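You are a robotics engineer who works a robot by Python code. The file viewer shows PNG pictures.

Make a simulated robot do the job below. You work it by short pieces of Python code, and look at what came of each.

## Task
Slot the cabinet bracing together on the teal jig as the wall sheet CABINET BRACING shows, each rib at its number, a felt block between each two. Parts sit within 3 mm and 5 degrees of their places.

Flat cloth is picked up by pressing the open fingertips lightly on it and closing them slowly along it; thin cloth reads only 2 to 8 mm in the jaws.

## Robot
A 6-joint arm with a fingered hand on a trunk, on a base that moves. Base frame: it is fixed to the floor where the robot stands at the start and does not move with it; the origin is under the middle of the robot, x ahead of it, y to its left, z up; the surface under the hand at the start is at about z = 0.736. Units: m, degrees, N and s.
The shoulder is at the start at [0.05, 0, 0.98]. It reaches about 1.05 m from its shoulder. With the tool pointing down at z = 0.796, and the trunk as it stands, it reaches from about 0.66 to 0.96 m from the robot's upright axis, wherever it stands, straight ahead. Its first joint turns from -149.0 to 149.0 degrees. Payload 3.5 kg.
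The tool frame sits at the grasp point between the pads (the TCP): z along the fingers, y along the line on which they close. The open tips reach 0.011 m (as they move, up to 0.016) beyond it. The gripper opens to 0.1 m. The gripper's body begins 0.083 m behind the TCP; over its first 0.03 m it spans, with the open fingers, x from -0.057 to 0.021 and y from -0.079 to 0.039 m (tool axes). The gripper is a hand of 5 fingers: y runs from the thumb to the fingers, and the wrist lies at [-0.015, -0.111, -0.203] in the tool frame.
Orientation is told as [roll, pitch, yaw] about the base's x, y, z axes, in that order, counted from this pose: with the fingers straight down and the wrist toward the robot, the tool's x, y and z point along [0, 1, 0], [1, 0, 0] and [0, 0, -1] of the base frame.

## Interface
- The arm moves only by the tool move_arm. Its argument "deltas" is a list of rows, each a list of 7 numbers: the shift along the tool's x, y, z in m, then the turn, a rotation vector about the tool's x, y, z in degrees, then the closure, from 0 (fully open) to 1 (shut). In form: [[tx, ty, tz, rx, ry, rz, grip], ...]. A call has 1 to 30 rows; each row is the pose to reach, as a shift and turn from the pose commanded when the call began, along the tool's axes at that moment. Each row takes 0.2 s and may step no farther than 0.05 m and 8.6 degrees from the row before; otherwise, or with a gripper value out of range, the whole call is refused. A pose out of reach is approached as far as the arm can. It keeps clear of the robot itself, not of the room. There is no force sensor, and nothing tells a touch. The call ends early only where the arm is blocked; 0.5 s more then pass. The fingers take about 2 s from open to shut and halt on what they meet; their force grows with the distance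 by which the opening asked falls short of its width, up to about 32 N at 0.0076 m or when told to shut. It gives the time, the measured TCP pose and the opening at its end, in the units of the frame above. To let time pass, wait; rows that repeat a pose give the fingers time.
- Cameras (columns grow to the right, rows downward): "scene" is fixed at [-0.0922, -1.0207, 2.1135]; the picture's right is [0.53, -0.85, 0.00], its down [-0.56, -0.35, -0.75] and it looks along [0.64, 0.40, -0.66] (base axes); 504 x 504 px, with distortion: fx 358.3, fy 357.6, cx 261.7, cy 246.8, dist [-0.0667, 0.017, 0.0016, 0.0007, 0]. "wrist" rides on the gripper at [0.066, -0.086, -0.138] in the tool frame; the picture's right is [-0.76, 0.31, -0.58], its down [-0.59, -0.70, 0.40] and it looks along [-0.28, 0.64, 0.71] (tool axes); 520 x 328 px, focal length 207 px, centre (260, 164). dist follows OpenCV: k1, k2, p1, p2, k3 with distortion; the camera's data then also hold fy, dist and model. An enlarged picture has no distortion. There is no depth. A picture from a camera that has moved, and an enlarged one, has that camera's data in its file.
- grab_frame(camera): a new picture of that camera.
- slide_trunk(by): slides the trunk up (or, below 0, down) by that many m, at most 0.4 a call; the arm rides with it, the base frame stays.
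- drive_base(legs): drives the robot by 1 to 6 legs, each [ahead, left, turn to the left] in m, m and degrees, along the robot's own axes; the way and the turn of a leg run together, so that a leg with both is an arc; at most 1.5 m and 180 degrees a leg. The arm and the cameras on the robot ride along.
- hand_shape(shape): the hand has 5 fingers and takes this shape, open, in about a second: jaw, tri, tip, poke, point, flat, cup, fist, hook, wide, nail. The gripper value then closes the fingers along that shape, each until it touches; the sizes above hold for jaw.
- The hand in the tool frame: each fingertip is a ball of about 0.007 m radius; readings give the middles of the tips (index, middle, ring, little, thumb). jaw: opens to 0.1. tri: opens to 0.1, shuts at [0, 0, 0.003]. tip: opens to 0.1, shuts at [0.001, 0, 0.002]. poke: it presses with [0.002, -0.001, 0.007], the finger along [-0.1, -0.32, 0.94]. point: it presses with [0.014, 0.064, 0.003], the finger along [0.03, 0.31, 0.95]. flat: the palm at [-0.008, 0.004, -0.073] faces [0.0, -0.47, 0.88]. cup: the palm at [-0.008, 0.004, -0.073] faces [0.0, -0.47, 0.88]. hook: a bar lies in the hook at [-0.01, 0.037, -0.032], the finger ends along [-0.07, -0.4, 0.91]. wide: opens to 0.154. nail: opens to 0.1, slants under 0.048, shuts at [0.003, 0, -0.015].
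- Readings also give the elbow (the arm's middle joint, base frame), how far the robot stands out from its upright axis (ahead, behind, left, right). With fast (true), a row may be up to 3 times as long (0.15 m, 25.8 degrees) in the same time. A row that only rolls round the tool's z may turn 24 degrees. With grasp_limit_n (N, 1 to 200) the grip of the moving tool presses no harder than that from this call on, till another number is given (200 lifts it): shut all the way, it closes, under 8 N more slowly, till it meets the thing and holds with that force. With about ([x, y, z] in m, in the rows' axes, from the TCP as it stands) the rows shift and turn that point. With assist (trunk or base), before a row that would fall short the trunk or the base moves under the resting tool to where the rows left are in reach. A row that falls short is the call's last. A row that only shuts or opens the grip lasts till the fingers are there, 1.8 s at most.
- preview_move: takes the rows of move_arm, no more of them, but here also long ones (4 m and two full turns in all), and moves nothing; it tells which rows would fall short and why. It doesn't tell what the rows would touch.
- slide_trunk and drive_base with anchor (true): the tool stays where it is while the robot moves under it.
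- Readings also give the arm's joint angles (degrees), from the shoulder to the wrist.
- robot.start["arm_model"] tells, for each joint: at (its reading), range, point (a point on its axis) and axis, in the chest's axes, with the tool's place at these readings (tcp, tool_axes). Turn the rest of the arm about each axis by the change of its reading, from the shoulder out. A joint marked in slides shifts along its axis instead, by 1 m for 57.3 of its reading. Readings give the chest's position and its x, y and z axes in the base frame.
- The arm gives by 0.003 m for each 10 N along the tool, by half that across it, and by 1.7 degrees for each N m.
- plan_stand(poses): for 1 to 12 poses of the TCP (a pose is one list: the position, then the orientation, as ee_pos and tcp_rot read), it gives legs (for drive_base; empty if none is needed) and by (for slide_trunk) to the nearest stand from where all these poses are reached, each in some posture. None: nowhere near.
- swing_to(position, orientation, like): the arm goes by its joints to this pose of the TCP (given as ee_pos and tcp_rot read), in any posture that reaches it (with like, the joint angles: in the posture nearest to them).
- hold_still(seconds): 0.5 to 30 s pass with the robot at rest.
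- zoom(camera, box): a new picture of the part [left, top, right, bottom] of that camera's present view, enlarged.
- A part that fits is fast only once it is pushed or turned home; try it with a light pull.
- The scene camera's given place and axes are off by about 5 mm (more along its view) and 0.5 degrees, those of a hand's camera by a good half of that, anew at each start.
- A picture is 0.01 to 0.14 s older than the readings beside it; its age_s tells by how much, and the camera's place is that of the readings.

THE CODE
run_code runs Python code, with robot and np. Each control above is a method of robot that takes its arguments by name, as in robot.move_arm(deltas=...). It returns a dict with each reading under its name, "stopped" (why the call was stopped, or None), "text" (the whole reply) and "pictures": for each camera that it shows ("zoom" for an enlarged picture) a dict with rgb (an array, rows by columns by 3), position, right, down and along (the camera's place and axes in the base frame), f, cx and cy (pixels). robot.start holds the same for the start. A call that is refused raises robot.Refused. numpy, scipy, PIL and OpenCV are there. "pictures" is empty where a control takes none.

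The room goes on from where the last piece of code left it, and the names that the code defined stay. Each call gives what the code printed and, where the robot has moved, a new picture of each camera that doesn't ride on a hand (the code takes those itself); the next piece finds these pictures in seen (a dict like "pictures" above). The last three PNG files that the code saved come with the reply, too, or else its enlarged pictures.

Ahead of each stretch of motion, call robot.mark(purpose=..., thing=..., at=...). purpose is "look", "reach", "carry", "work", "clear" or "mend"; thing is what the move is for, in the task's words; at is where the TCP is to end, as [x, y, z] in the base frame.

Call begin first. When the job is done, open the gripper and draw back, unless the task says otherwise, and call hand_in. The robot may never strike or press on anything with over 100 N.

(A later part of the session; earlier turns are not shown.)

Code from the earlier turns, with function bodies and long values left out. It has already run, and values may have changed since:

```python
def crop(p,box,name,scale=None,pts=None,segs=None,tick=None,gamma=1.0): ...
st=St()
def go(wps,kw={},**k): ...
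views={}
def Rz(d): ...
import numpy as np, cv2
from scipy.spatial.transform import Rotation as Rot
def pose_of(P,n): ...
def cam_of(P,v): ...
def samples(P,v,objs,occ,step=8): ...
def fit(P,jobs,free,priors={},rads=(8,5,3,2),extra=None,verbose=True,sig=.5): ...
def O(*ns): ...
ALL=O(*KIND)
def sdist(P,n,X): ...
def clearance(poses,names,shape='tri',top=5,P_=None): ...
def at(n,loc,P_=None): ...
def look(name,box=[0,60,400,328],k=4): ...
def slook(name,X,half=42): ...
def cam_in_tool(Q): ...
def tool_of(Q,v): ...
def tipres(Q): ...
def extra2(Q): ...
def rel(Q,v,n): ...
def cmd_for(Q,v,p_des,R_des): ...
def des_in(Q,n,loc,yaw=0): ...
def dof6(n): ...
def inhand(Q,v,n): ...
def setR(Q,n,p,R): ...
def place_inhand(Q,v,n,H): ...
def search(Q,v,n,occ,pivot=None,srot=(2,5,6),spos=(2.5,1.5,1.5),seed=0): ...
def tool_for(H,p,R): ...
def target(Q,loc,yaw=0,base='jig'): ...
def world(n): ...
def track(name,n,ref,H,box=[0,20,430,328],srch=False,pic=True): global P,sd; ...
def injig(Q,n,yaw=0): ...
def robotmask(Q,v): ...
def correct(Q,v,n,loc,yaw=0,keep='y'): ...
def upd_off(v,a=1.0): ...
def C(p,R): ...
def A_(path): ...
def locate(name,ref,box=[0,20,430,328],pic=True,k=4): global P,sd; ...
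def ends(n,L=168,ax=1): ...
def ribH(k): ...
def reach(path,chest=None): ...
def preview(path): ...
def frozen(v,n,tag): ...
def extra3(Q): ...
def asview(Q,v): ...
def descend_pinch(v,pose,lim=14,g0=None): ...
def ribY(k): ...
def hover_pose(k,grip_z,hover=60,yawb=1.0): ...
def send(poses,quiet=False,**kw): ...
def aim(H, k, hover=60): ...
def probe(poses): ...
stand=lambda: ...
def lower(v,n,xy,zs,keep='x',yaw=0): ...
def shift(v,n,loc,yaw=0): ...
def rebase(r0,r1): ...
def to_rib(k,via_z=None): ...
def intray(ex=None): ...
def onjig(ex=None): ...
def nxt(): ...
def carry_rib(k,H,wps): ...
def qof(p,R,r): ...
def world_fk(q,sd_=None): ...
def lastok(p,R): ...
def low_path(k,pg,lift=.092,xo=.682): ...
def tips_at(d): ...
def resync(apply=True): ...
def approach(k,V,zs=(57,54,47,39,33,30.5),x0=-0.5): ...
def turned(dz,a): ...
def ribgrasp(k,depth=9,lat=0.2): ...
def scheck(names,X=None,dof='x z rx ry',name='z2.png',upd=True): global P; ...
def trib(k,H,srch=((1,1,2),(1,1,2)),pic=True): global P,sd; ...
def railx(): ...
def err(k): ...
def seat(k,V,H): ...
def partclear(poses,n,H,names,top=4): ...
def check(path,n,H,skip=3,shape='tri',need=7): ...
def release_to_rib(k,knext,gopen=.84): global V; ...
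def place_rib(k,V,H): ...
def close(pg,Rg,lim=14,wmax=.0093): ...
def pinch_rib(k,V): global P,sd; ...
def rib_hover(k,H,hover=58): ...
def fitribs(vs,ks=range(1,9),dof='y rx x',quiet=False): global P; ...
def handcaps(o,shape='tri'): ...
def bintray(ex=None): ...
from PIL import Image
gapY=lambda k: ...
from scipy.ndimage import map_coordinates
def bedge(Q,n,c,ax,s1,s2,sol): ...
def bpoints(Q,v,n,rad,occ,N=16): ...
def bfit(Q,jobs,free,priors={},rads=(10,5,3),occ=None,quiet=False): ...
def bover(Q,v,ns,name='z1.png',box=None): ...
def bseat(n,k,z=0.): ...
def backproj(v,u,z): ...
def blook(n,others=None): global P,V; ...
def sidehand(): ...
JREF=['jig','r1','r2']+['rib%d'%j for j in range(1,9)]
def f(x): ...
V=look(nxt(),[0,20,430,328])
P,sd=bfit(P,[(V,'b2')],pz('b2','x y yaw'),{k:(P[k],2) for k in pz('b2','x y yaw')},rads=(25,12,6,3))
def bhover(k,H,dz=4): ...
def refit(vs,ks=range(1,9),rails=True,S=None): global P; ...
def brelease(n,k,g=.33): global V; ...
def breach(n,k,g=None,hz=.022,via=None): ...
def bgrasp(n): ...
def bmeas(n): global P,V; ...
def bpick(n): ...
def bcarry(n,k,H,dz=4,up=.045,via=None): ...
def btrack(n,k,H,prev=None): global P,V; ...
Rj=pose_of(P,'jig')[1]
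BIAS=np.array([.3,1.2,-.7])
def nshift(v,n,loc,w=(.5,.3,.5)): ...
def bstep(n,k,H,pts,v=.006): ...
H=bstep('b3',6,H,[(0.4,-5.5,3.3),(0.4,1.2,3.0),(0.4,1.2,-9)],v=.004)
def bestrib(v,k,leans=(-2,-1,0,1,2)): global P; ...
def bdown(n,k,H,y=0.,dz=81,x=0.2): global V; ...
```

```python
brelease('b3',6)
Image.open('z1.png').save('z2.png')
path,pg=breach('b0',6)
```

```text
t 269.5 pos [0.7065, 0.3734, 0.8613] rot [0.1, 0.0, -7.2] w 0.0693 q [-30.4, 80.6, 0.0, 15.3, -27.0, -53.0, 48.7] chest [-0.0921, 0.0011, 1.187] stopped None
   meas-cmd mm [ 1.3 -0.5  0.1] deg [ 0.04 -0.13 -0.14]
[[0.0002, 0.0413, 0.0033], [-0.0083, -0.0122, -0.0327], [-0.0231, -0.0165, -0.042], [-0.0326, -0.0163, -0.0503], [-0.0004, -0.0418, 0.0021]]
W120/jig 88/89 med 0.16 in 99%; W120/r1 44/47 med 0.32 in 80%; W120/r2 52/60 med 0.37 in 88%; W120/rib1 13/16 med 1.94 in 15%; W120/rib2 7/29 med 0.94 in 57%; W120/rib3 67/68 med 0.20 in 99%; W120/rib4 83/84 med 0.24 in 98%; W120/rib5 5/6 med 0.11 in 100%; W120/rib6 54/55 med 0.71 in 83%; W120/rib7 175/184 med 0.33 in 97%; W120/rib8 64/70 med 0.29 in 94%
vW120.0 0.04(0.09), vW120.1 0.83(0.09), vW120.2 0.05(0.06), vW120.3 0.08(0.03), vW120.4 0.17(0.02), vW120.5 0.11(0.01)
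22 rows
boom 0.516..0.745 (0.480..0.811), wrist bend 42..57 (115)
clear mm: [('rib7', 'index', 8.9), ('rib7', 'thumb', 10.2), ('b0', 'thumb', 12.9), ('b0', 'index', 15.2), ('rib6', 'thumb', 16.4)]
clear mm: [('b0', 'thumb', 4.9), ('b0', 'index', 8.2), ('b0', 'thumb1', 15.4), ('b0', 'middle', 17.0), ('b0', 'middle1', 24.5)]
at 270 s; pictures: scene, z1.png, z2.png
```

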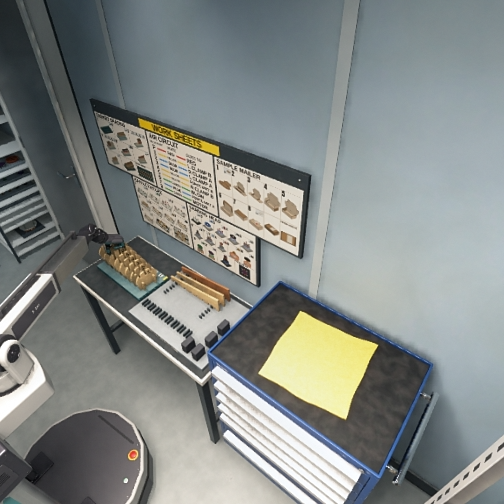

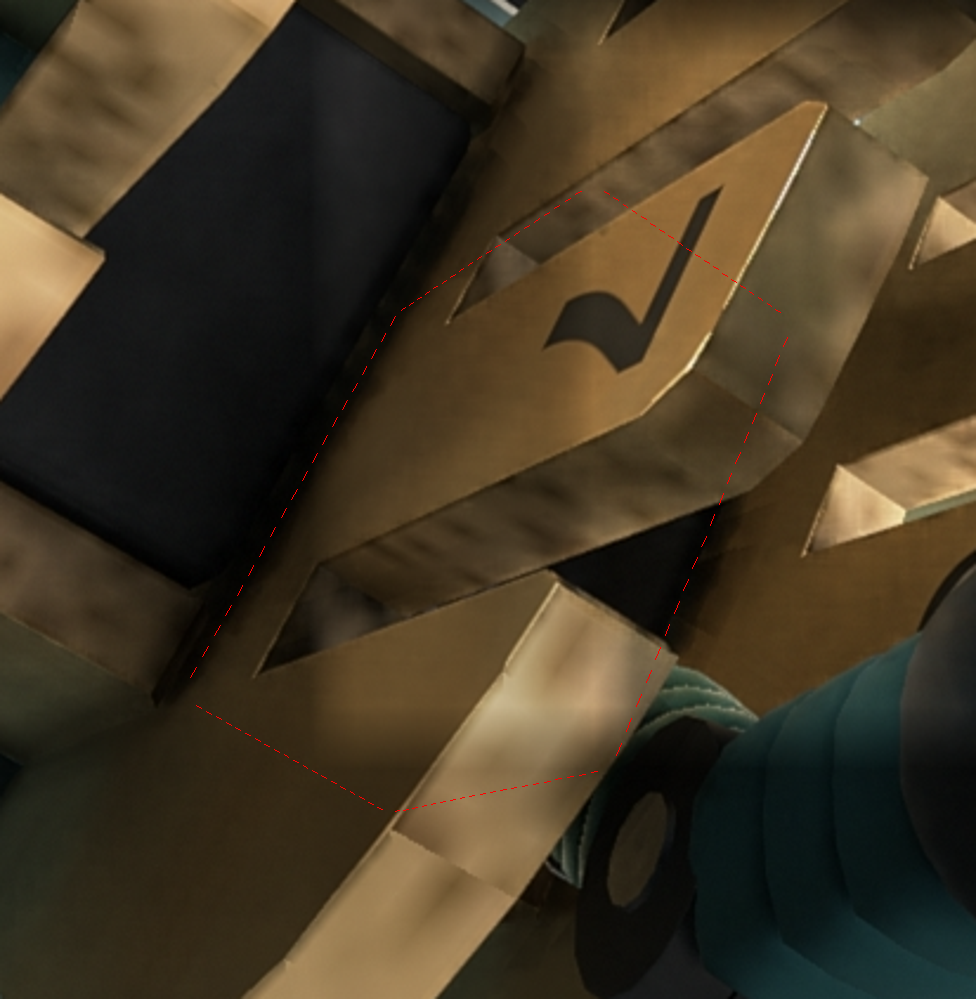

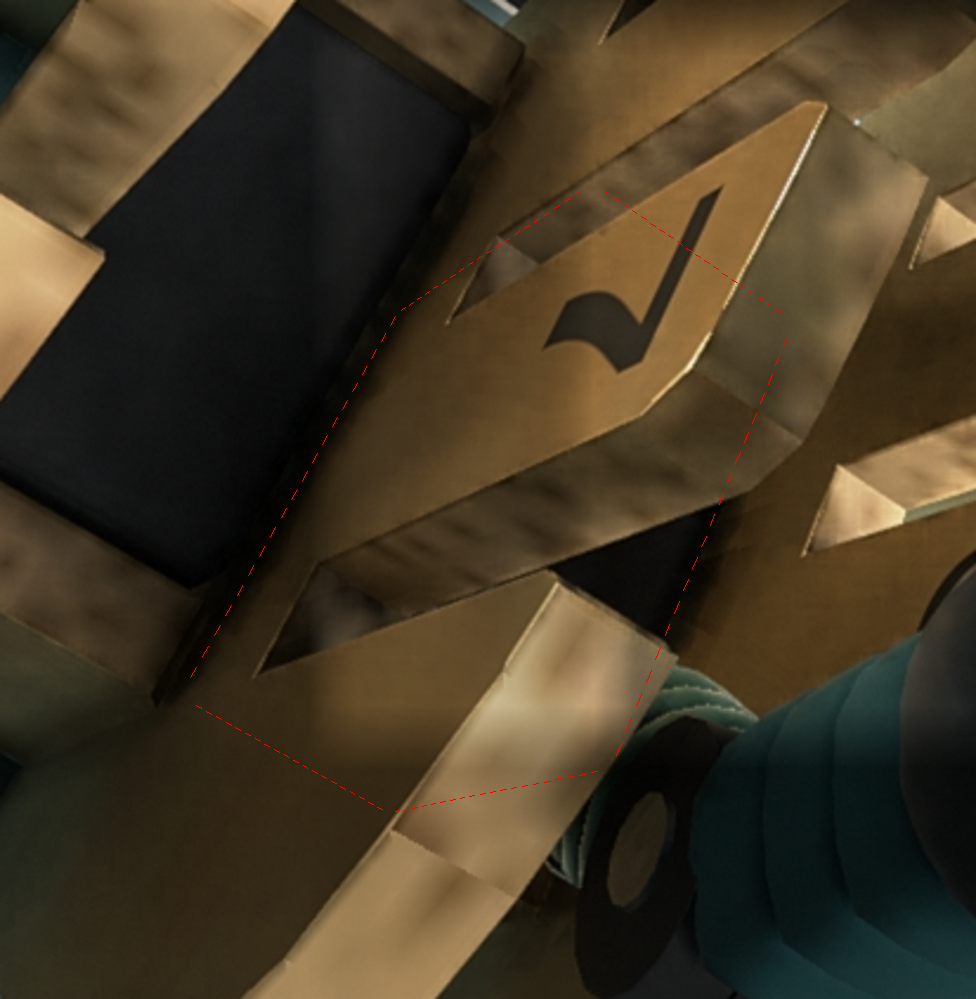

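```python
robot.mark(purpose='reach',thing='felt block',at=[float(x) for x in pg])
r=send(path);print(r['fingertips'])
blook('b0')
```

```text
t 275.2 pos [0.4925, -0.2862, 0.8303] rot [0.0, 0.0, -6.4] w 0.0692 q [34.1, 73.3, 0.0, 3.1, 24.6, -42.4, -41.6] chest [-0.0918, -0.0002, 1.1861] stopped None
   meas-cmd mm [-0.1  0.5 -1.9] deg [ 0.    0.   -0.07]
[[0.0002, 0.0413, 0.0033], [-0.0083, -0.0122, -0.0327], [-0.023, -0.0166, -0.0411], [-0.033, -0.0163, -0.0495], [-0.0004, -0.0418, 0.0021]]
bfit n 101 edges [5, 2, 2] med 0.06 in 100%
vW121.0 0.29(0.37), vW121.1 0.57(0.40), vW121.2 -0.05(0.31), vW121.3 -0.04(0.05), vW121.4 0.00(0.05), vW121.5 0.01(0.05), b0.x 490.10(0.43), b0.y -286.45(0.42), b0.yaw -6.19(0.11)
tool in block [ 3.1823  0.5212 71.967 ] [-0.065  -0.1346 -0.2572]
at 275 s; pictures: scene, z1.png
```

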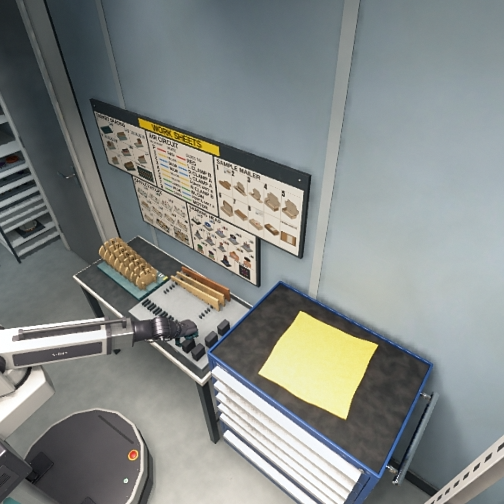

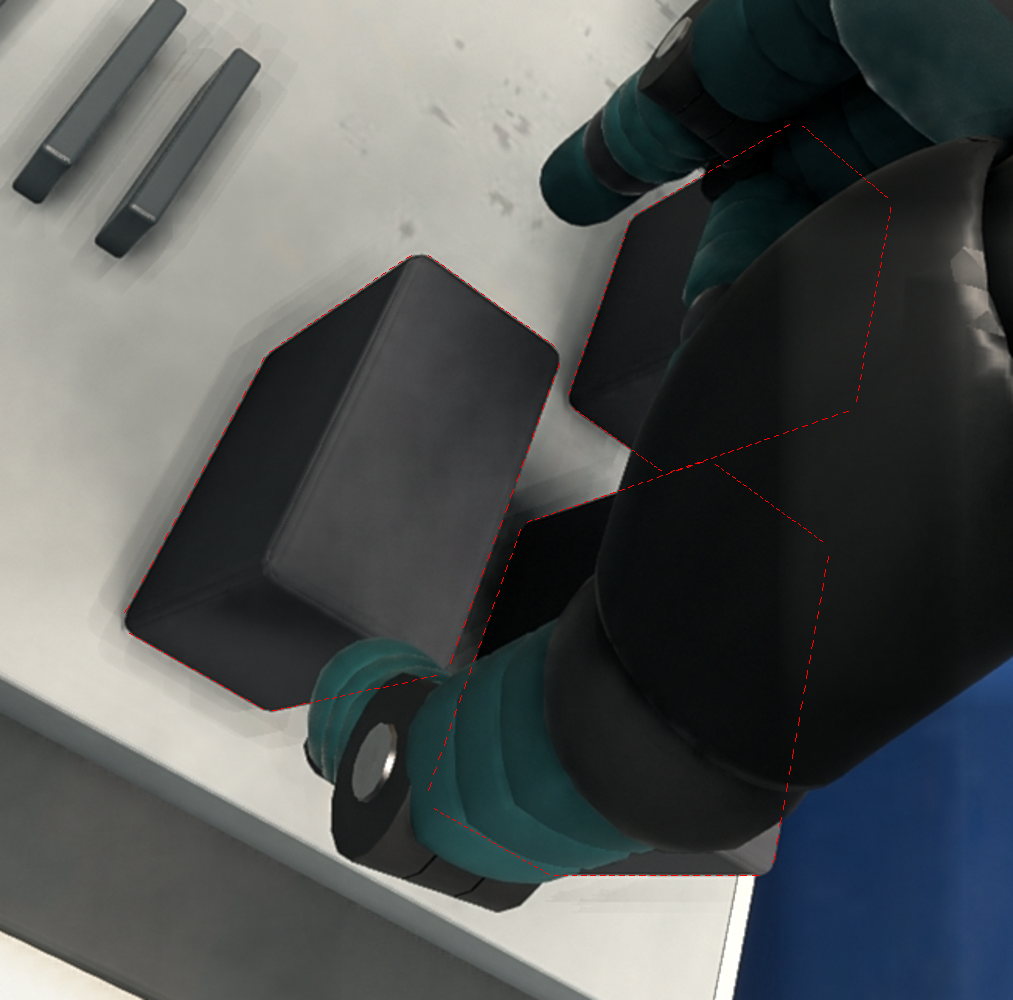

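```python
H=bpick('b0')
def bhover(k,H,dz=4):
    p,R=target(P,np.array([0.2,gapY(k)-4.5,ribH(k+1)+dz])-BIAS);return tool_for(H,p,R)
r=bcarry('b0',5,H,dz=2)
H=btrack('b0',5,H,['b2','b3'])
```

```text
t 276.2 pos [0.4915, -0.2877, 0.8112] rot [0.0, 0.0, -6.4] w 0.0692 q [34.4, 71.3, 0.0, 3.4, 25.7, -40.7, -43.2] chest [-0.0918, -0.0003, 1.1861] stopped None
   meas-cmd mm [-0.5 -0.5 -0.5] deg [ 0.    0.   -0.07]
closed 278.4 0.0516 [[-0.0002, 0.0324, 0.0039], [-0.0086, -0.0159, -0.044], [-0.023, -0.02, -0.0506], [-0.0321, -0.0173, -0.0599], [0.0002, -0.0308, 0.0026]]
vW122.0 0.89(0.70), vW122.1 0.27(0.61), vW122.2 0.53(0.48), vW122.3 -0.05(0.11), vW122.4 0.04(0.10), vW122.5 0.04(0.08)
bfit n 56 edges [4] med 0.07 in 100%
b0.x 491.97(0.07), b0.y -286.93(0.05), b0.z 759.66(0.19), b0.yaw -7.04(0.12), b0.rx -0.17(0.12), b0.ry 0.00(0.33)
tool in block [-0.4709 -0.6459 52.2868] [ 0.0566 -0.1271  0.5405]
20 rows
boom 0.513..0.704 (0.480..0.811), wrist bend 42..58 (115)
part clear mm: [('rib6', 7.7), ('rib5', 9.4), ('rib4', 21.1), ('rib3', 24.4)]
clear mm: [('rib6', 'index', 48.4), ('b4', 'thumb', 48.6), ('rib6', 'thumb', 49.1), ('b4', 'index', 50.6), ('rib5', 'thumb', 51.5)]
t 283.6 pos [0.6953, 0.3239, 0.9444] rot [0.0, -0.2, -6.6] w 0.0513 q [-27.4, 86.8, 0.0, 12.8, -23.7, -56.9, 41.5] chest [-0.0923, 0.0019, 1.1855] stopped None
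   meas-cmd mm [ 0.4 -0.5 -1.1] deg [-0.06 -0.07  0.13]
vW123.0 -0.77(0.39), vW123.1 1.05(0.34), vW123.2 -0.63(0.20), vW123.3 0.03(0.05), vW123.4 0.09(0.06), vW123.5 0.02(0.05)
rib4 [-0.2 -0.1  0.3] [ 0.12 -0.11 -0.  ] top [-0.4 -0.4] sd rx 0.26
rib5 [-0.1 -0.3  0.3] [-0.05 -0.06  0.  ] top [-0.2 -0.2] sd rx 0.14
rib6 [-0.2 -0.5  0.2] [-0.12  0.02 -0.  ] top [-0.2 -0.2] sd rx 0.11
rib7 [1.1 1.2 0.2] [0.65 0.11 0.  ] top [ 1.4 -0.3] sd rx 0.09
rib8 [-0.3 -0.3  0.2] [ 0.03 -0.08 -0.  ] top [-0.5 -0.4] sd rx 0.09
bfit n 56 edges [5] med 0.07 in 100%
tool in block [ 0.659  -0.4651 51.9726] [ 0.6245  0.5589 -0.9251]
block in gap [ -0.5  -6.  133.3] [-0.78 -1.07  1.5 ]
at 284 s; pictures: scene, z2.png, z1.png
```

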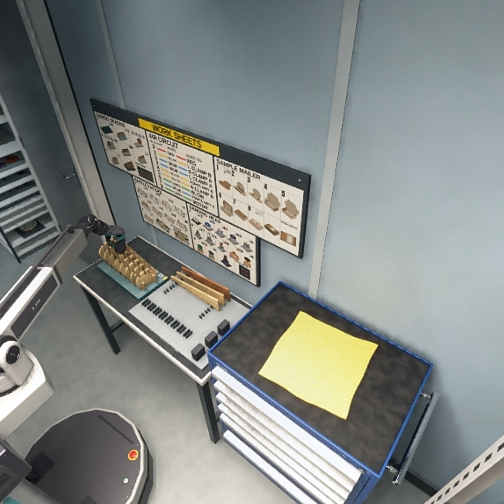

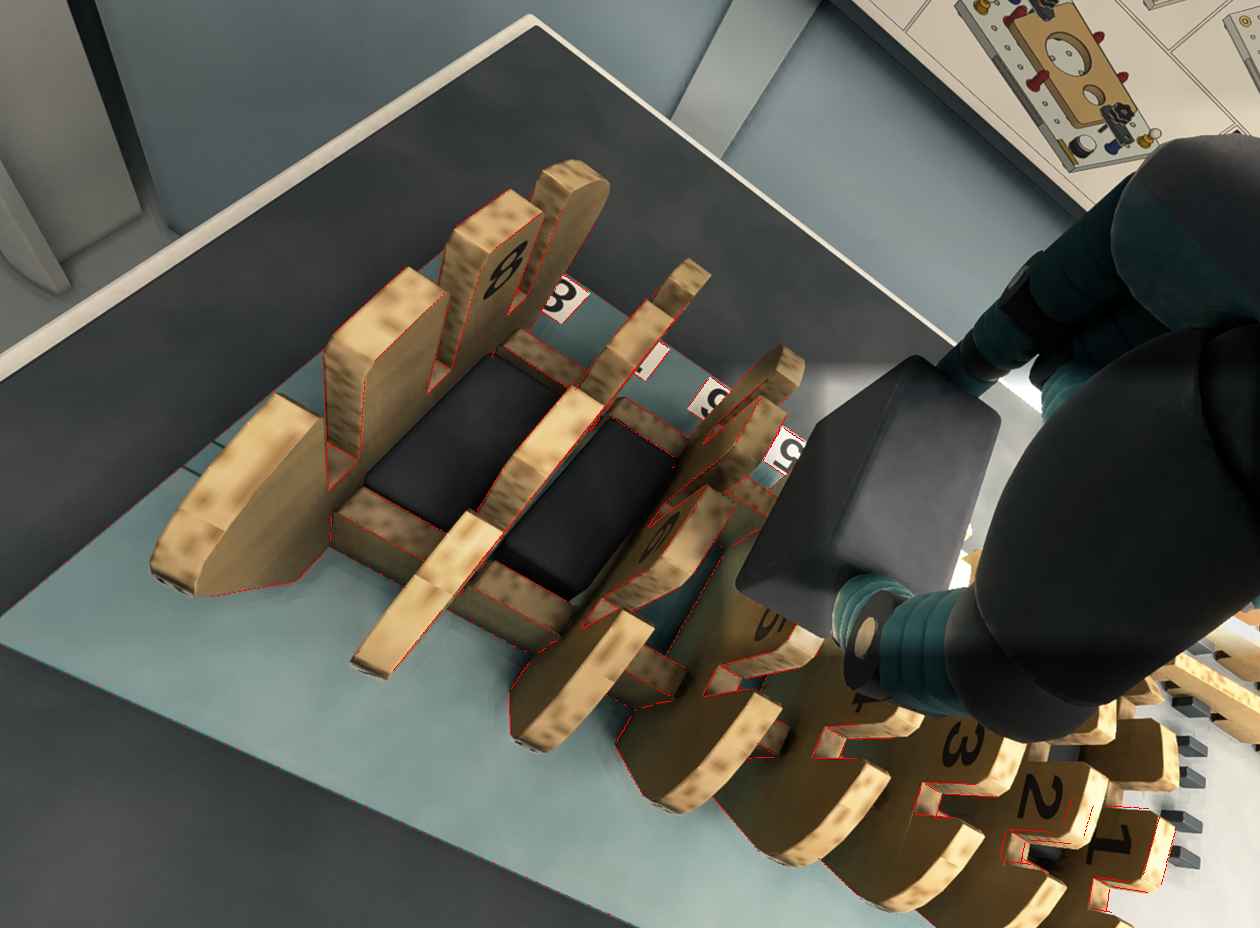

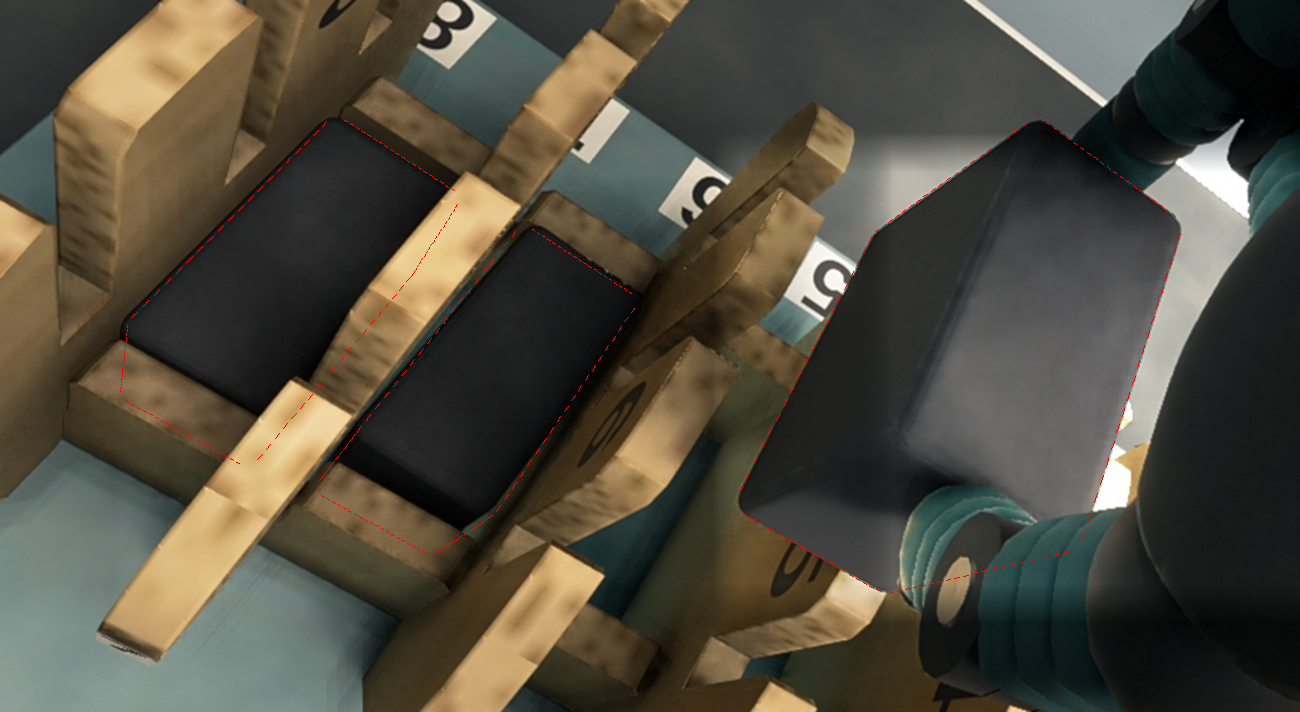

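```python
def bstep(n,k,H,pts,v=.006):
    e=injig(P,n)[1];R=Rz(-e[2])@st.R if abs(e[2])>.7 else None
    wp=[(nshift(V,n,[x,gapY(k)+y,ribH(k)+z])[0],R,None) for x,y,z in pts]
    r=go(wp,v=v,a0=.004,aend=.004,blend=.001)
    return btrack(n,k,H)
H=bstep('b0',5,H,[(0.3,-4,4.5),(0.3,.8,2.8),(0.3,.8,-9)],v=.005)
```

```text
t 285.0 pos [0.6975, 0.3304, 0.9266] rot [-0.1, -0.4, -7.9] w 0.0513 q [-28.0, 85.4, 0.0, 13.2, -25.2, -56.4, 44.4] chest [-0.0923, 0.002, 1.1855] stopped None
   meas-cmd mm [ 1.2 -0.3 -1.2] deg [-0.19 -0.25  0.33]
vW124.0 -0.51(0.39), vW124.1 1.51(0.32), vW124.2 0.03(0.20), vW124.3 -0.00(0.05), vW124.4 0.14(0.07), vW124.5 0.07(0.05)
rib4 [-0.2 -0.1  0.2] [ 0.18 -0.04 -0.  ] top [-0.3 -0.5] sd rx 0.24
rib5 [-0.  -0.1  0.3] [ 0.15 -0.1  -0.  ] top [-0.2 -0.4] sd rx 0.16
rib6 [-0.2 -0.4  0.3] [-0.03  0.   -0.  ] top [-0.2 -0.3] sd rx 0.11
rib7 [ 0.7 -0.1  0.2] [0.15 0.09 0.  ] top [ 0.9 -0.5] sd rx 0.18
rib8 [-0.3 -0.3  0.1] [ 0.08 -0.03 -0.  ] top [-0.4 -0.5] sd rx 0.09
bfit n 39 edges [4] med 0.03 in 100%
tool in block [ 0.1674 -0.2812 52.1639] [ 0.2898 -0.1023 -0.753 ]
block in gap [  0.8   0.7 114.4] [-0.49 -0.43 -0.02]
at 285 s; pictures: scene, z2.png, z1.png
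```

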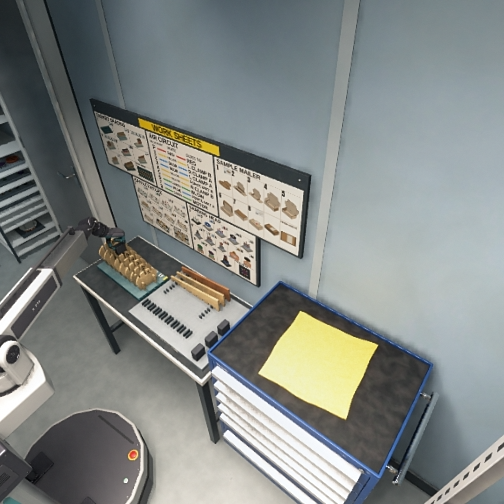

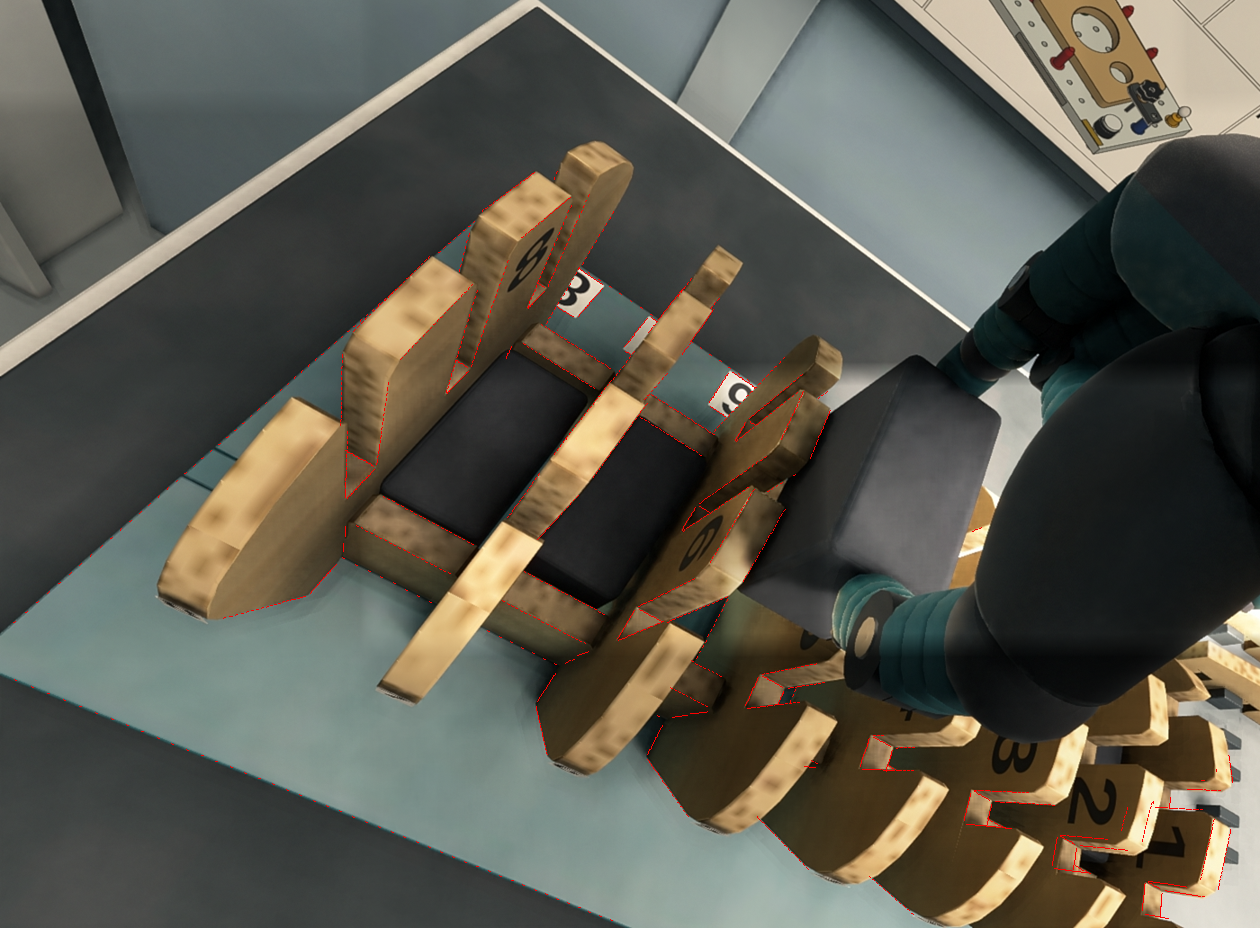

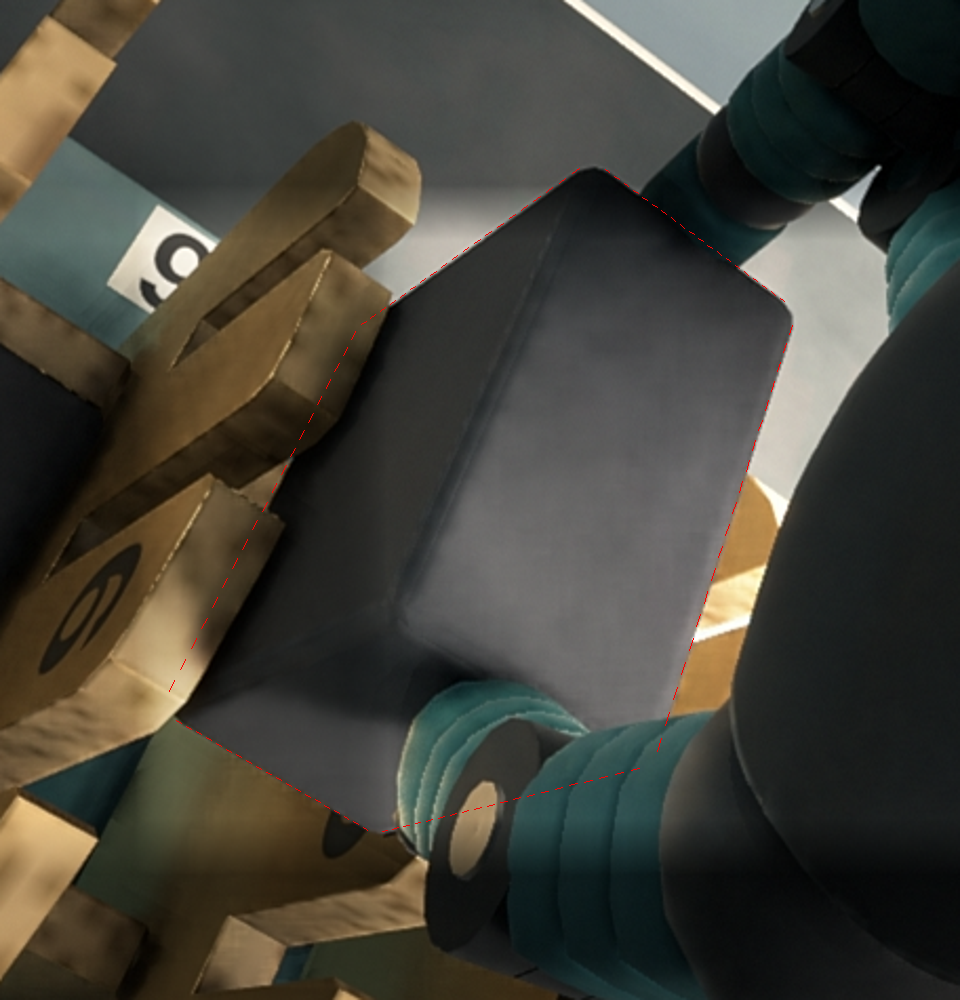

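```python
bdown('b0',5,H,y=-.3,x=0.)
```

```text
t 286.4 pos [0.6945, 0.329, 0.8563] rot [-0.1, -0.4, -7.9] w 0.0513 q [-27.9, 79.7, 0.0, 13.6, -27.0, -51.2, 47.4] chest [-0.0923, 0.002, 1.1856] stopped None
   meas-cmd mm [-1.  -0.5 -0.3] deg [-0.19 -0.25  0.33]
[[-0.0002, 0.0324, 0.0039], [-0.0075, -0.0147, -0.0492], [-0.0228, -0.0199, -0.0553], [-0.0317, -0.0166, -0.0621], [-0.0008, -0.0318, 0.0029]]
W125/jig 64/66 med 0.25 in 95%; W125/r1 47/50 med 0.41 in 81%; W125/r2 63/71 med 0.16 in 92%; W125/rib1 46/58 med 0.84 in 52%; W125/rib2 20/75 med 1.06 in 40%; W125/rib3 74/75 med 0.23 in 96%; W125/rib4 9/9 med 0.17 in 78%; W125/rib5 15/22 med 0.86 in 60%; W125/rib6 169/171 med 0.21 in 91%; W125/rib7 65/70 med 0.39 in 100%; W125/rib8 214/229 med 0.30 in 92%
vW125.0 -1.30(0.07), vW125.1 1.22(0.07), vW125.2 -0.91(0.04), vW125.3 0.15(0.02), vW125.4 0.09(0.02), vW125.5 0.06(0.01)
block in gap [-1.2 -1.7 43.7] [-0.46 -0.45  0.03]
rib5 [0.  1.  0.3] [1.91 0.   0.  ] top y -3.1 [0.69, 0.72, 0.94, 0.94, 0.96]
rib6 [-0.2 -0.5  0.3] [-0.07  0.   -0.  ] top y -0.3 [0.39, 0.8, 0.8, 0.8, 0.55]
at 286 s; pictures: scene, z1.png
```

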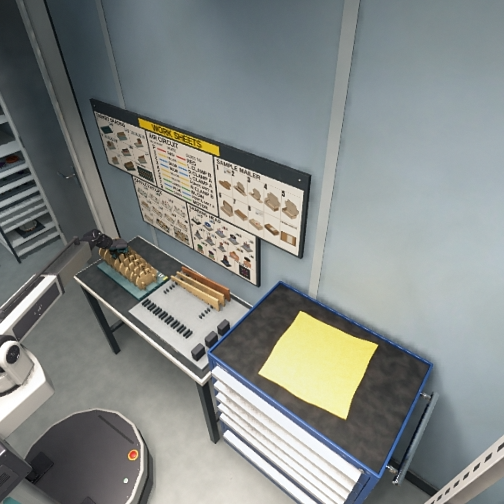

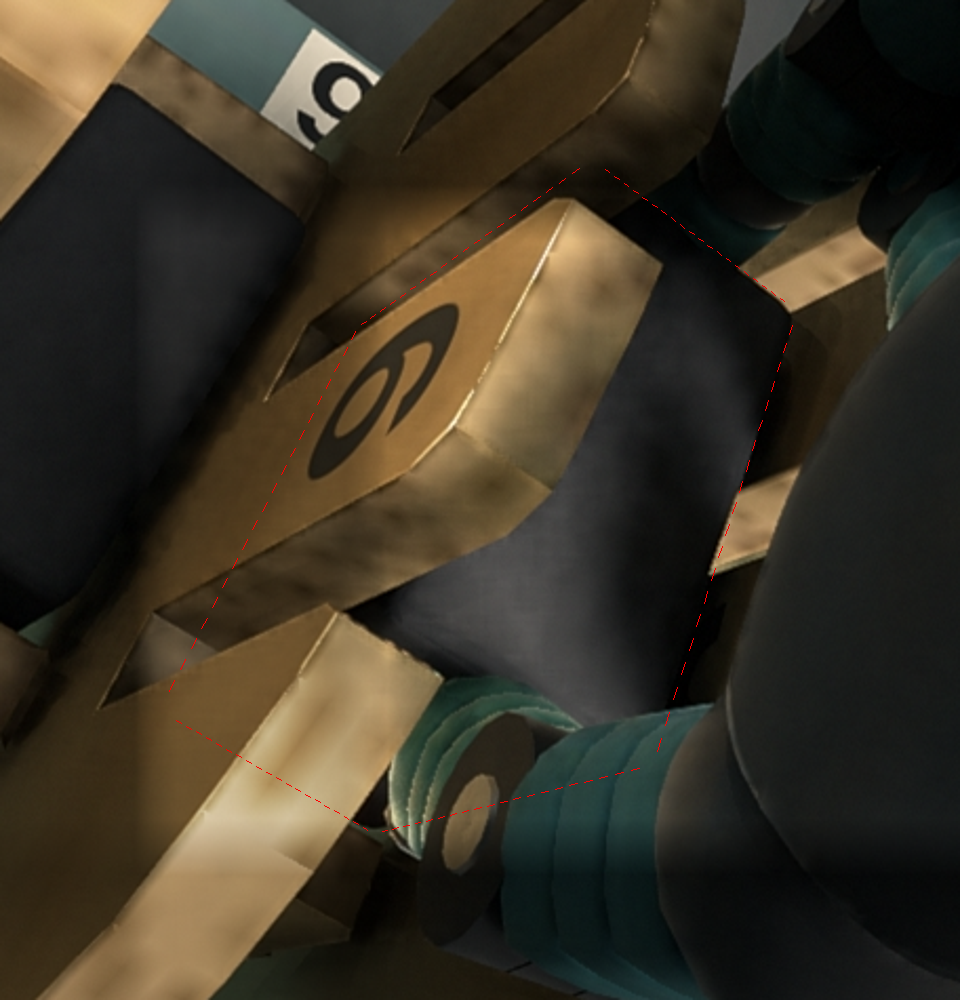

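```python
brelease('b0',5)
Image.open('z1.png').save('z3.png')
ims=[Image.fromarray(views[k]['rgb']).resize((860,616)) for k in('W114','W121')]
W=Image.new('RGB',(860,1232));W.paste(ims[0],(0,0));W.paste(ims[1],(0,616));W.save('z1.png')
S=slook('S'+nxt()[1:],np.array([.6,-.45,.85]),60);crop(S,[0,0,S['rgb'].shape[1],S['rgb'].shape[0]],'z2.png',segs=[])
```

```text
t 288.1 pos [0.6945, 0.3288, 0.856] rot [0.0, -0.4, -7.9] w 0.068 q [-27.9, 79.7, 0.0, 13.6, -27.0, -51.3, 47.4] chest [-0.0923, 0.002, 1.1855] stopped None
   meas-cmd mm [-1.  -0.7 -0.6] deg [-0.09 -0.26  0.33]
[[0.0009, 0.0398, 0.0029], [-0.0089, -0.0111, -0.0315], [-0.0229, -0.0166, -0.0412], [-0.0328, -0.0163, -0.0506], [0.0003, -0.0415, 0.0023]]
W126/jig 63/66 med 0.31 in 95%; W126/r1 44/49 med 0.40 in 84%; W126/r2 61/68 med 0.15 in 95%; W126/rib1 47/58 med 1.42 in 49%; W126/rib2 21/75 med 1.16 in 48%; W126/rib3 74/74 med 0.19 in 97%; W126/rib4 8/9 med 0.19 in 88%; W126/rib5 47/59 med 1.02 in 49%; W126/rib6 169/173 med 0.21 in 92%; W126/rib7 64/70 med 0.45 in 97%; W126/rib8 215/230 med 0.28 in 90%
vW126.0 -1.24(0.07), vW126.1 1.19(0.07), vW126.2 -0.89(0.04), vW126.3 0.16(0.02), vW126.4 0.09(0.02), vW126.5 0.07(0.01)
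at 288 s; pictures: scene, z3.png, z1.png, z2.png
```

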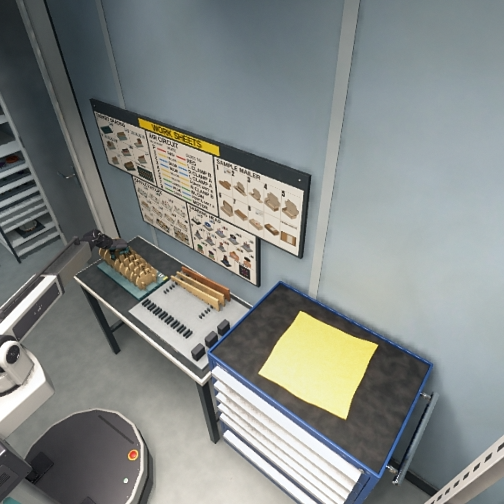

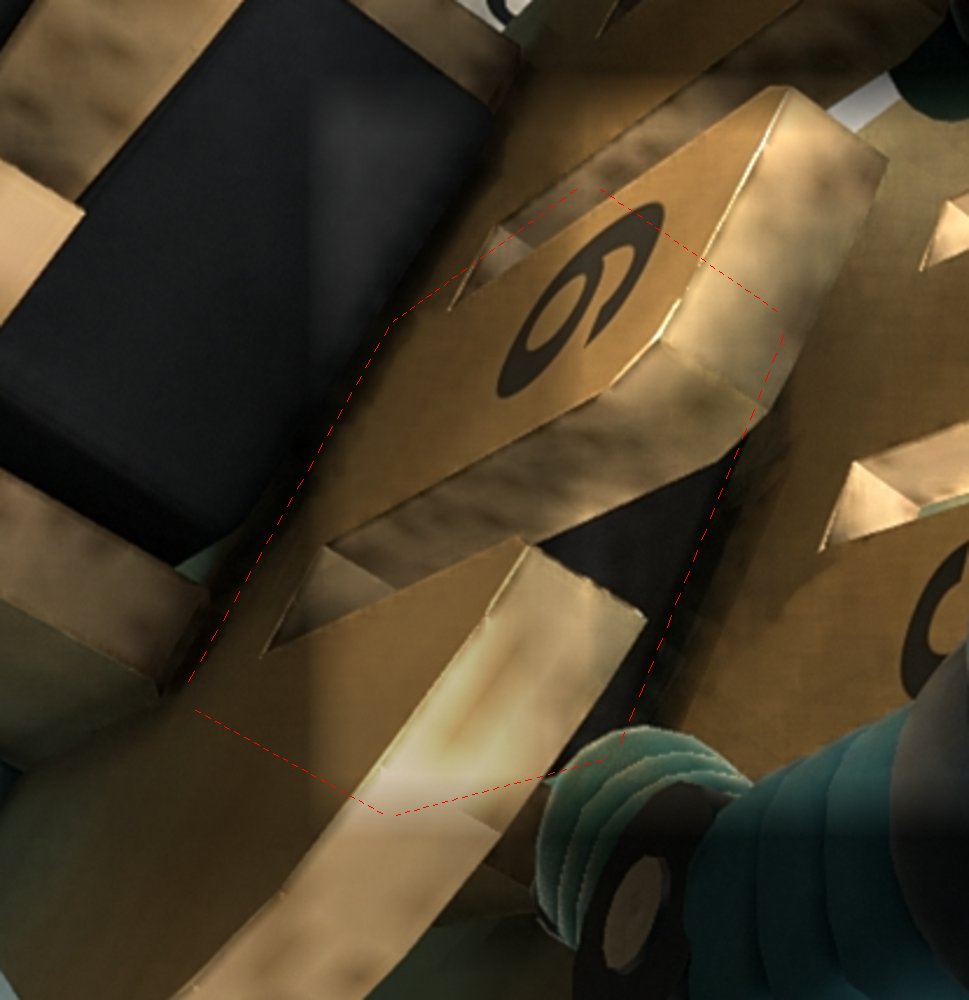

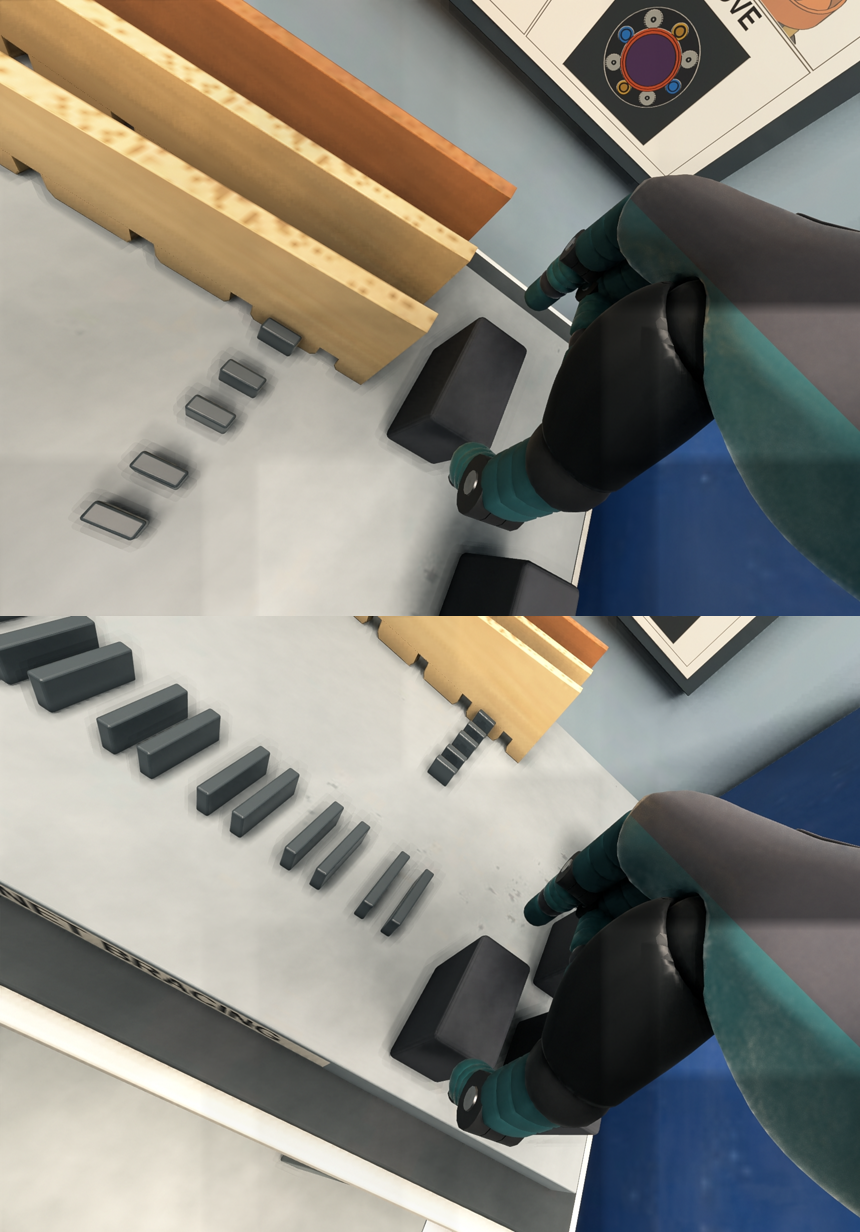

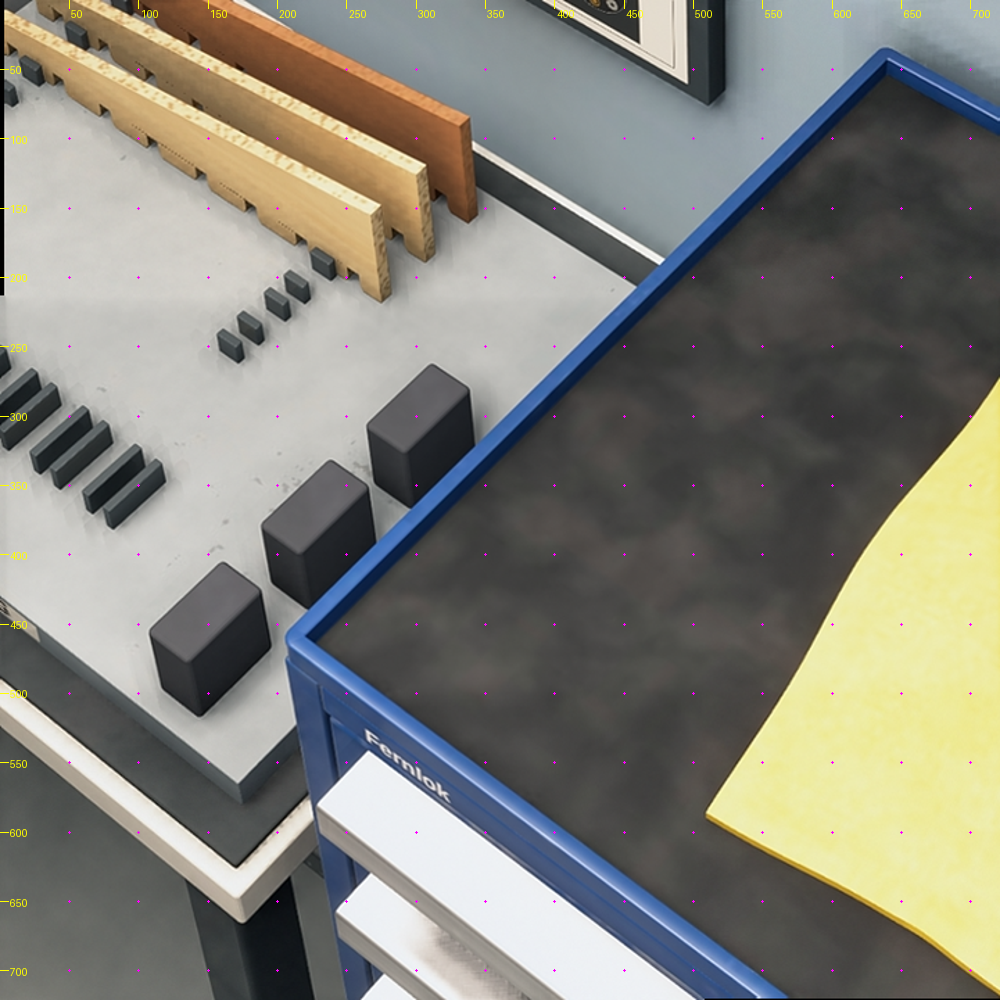

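```python
def ray(v,u):
    c,R=cam_of(P,v);d=R[0]*(u[0]-v['cx'])/v['f']+R[1]*(u[1]-v['cy'])/v['f']+R[2];return c,d/np.linalg.norm(d)
c1,d1=ray(views['W121'],(1400,346));_,d2=ray(views['W121'],(1718,164));nrm=np.cross(d1,d2);nrm/=np.linalg.norm(nrm);print('plane normal',nrm)
c,d=ray(S,(638,35));X=c+d*((c1-c)@nrm)/(d@nrm);print('back corner',X)
F=backproj(S,(206,458),X[2]);print('front corner',F)
e=(X-F)[:2];e/=np.linalg.norm(e);nn=np.array([-e[1],e[0]])
for b in('b4','b5','b6'): print(b,((pose_of(P,b)[0]-F)[:2]@nn).round(3))
path,pg=breach('b6',5)
```

```text
plane normal [-0.5355 -0.8405 -0.0821]
back corner [ 0.8835 -0.5122  0.9583]
front corner [ 0.4275 -0.4605  0.9583]
b4 0.12
b5 0.121
b6 0.121
22 rows
boom 0.600..0.716 (0.480..0.811), wrist bend 43..55 (115)
clear mm: [('rib6', 'thumb', 12.6), ('rib6', 'index', 12.8), ('b6', 'thumb', 12.9), ('b5', 'thumb', 13.6), ('b6', 'index', 15.2)]
clear mm: [('b5', 'thumb', 2.9), ('b6', 'thumb', 4.9), ('b5', 'thumb1', 7.6), ('b6', 'index', 8.2), ('b6', 'thumb1', 15.4)]
at 288 s; pictures: none, as the robot has not moved
```

```python
robot.mark(purpose='reach',thing='felt block',at=[float(x) for x in pg])
r=send(path);print(r['fingertips'])
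blook('b6')
```

```text
t 293.5 pos [0.6464, -0.363, 0.8333] rot [-0.1, 0.0, -6.4] w 0.0681 q [32.2, 77.5, 0.0, 12.6, 21.7, -45.5, -36.9] chest [-0.0927, -0.0006, 1.187] stopped None
   meas-cmd mm [1.5 1.  1.1] deg [-0.1   0.01 -0.28]
[[0.0009, 0.0398, 0.0029], [-0.0089, -0.0117, -0.0318], [-0.0238, -0.0163, -0.0409], [-0.0324, -0.0154, -0.049], [0.0003, -0.0415, 0.0023]]
bfit n 129 edges [4, 5] med 0.05 in 100%
vW128.0 -0.54(0.38), vW128.1 0.68(0.42), vW128.2 0.29(0.33), vW128.3 -0.05(0.05), vW128.4 0.01(0.05), vW128.5 0.03(0.05), b6.x 642.41(0.47), b6.y -363.44(0.47), b6.yaw -6.18(0.10)
tool in block [ 4.7405  0.7654 74.2855] [ 0.005  -0.1725 -0.241 ]
at 294 s; pictures: scene, z1.png
```

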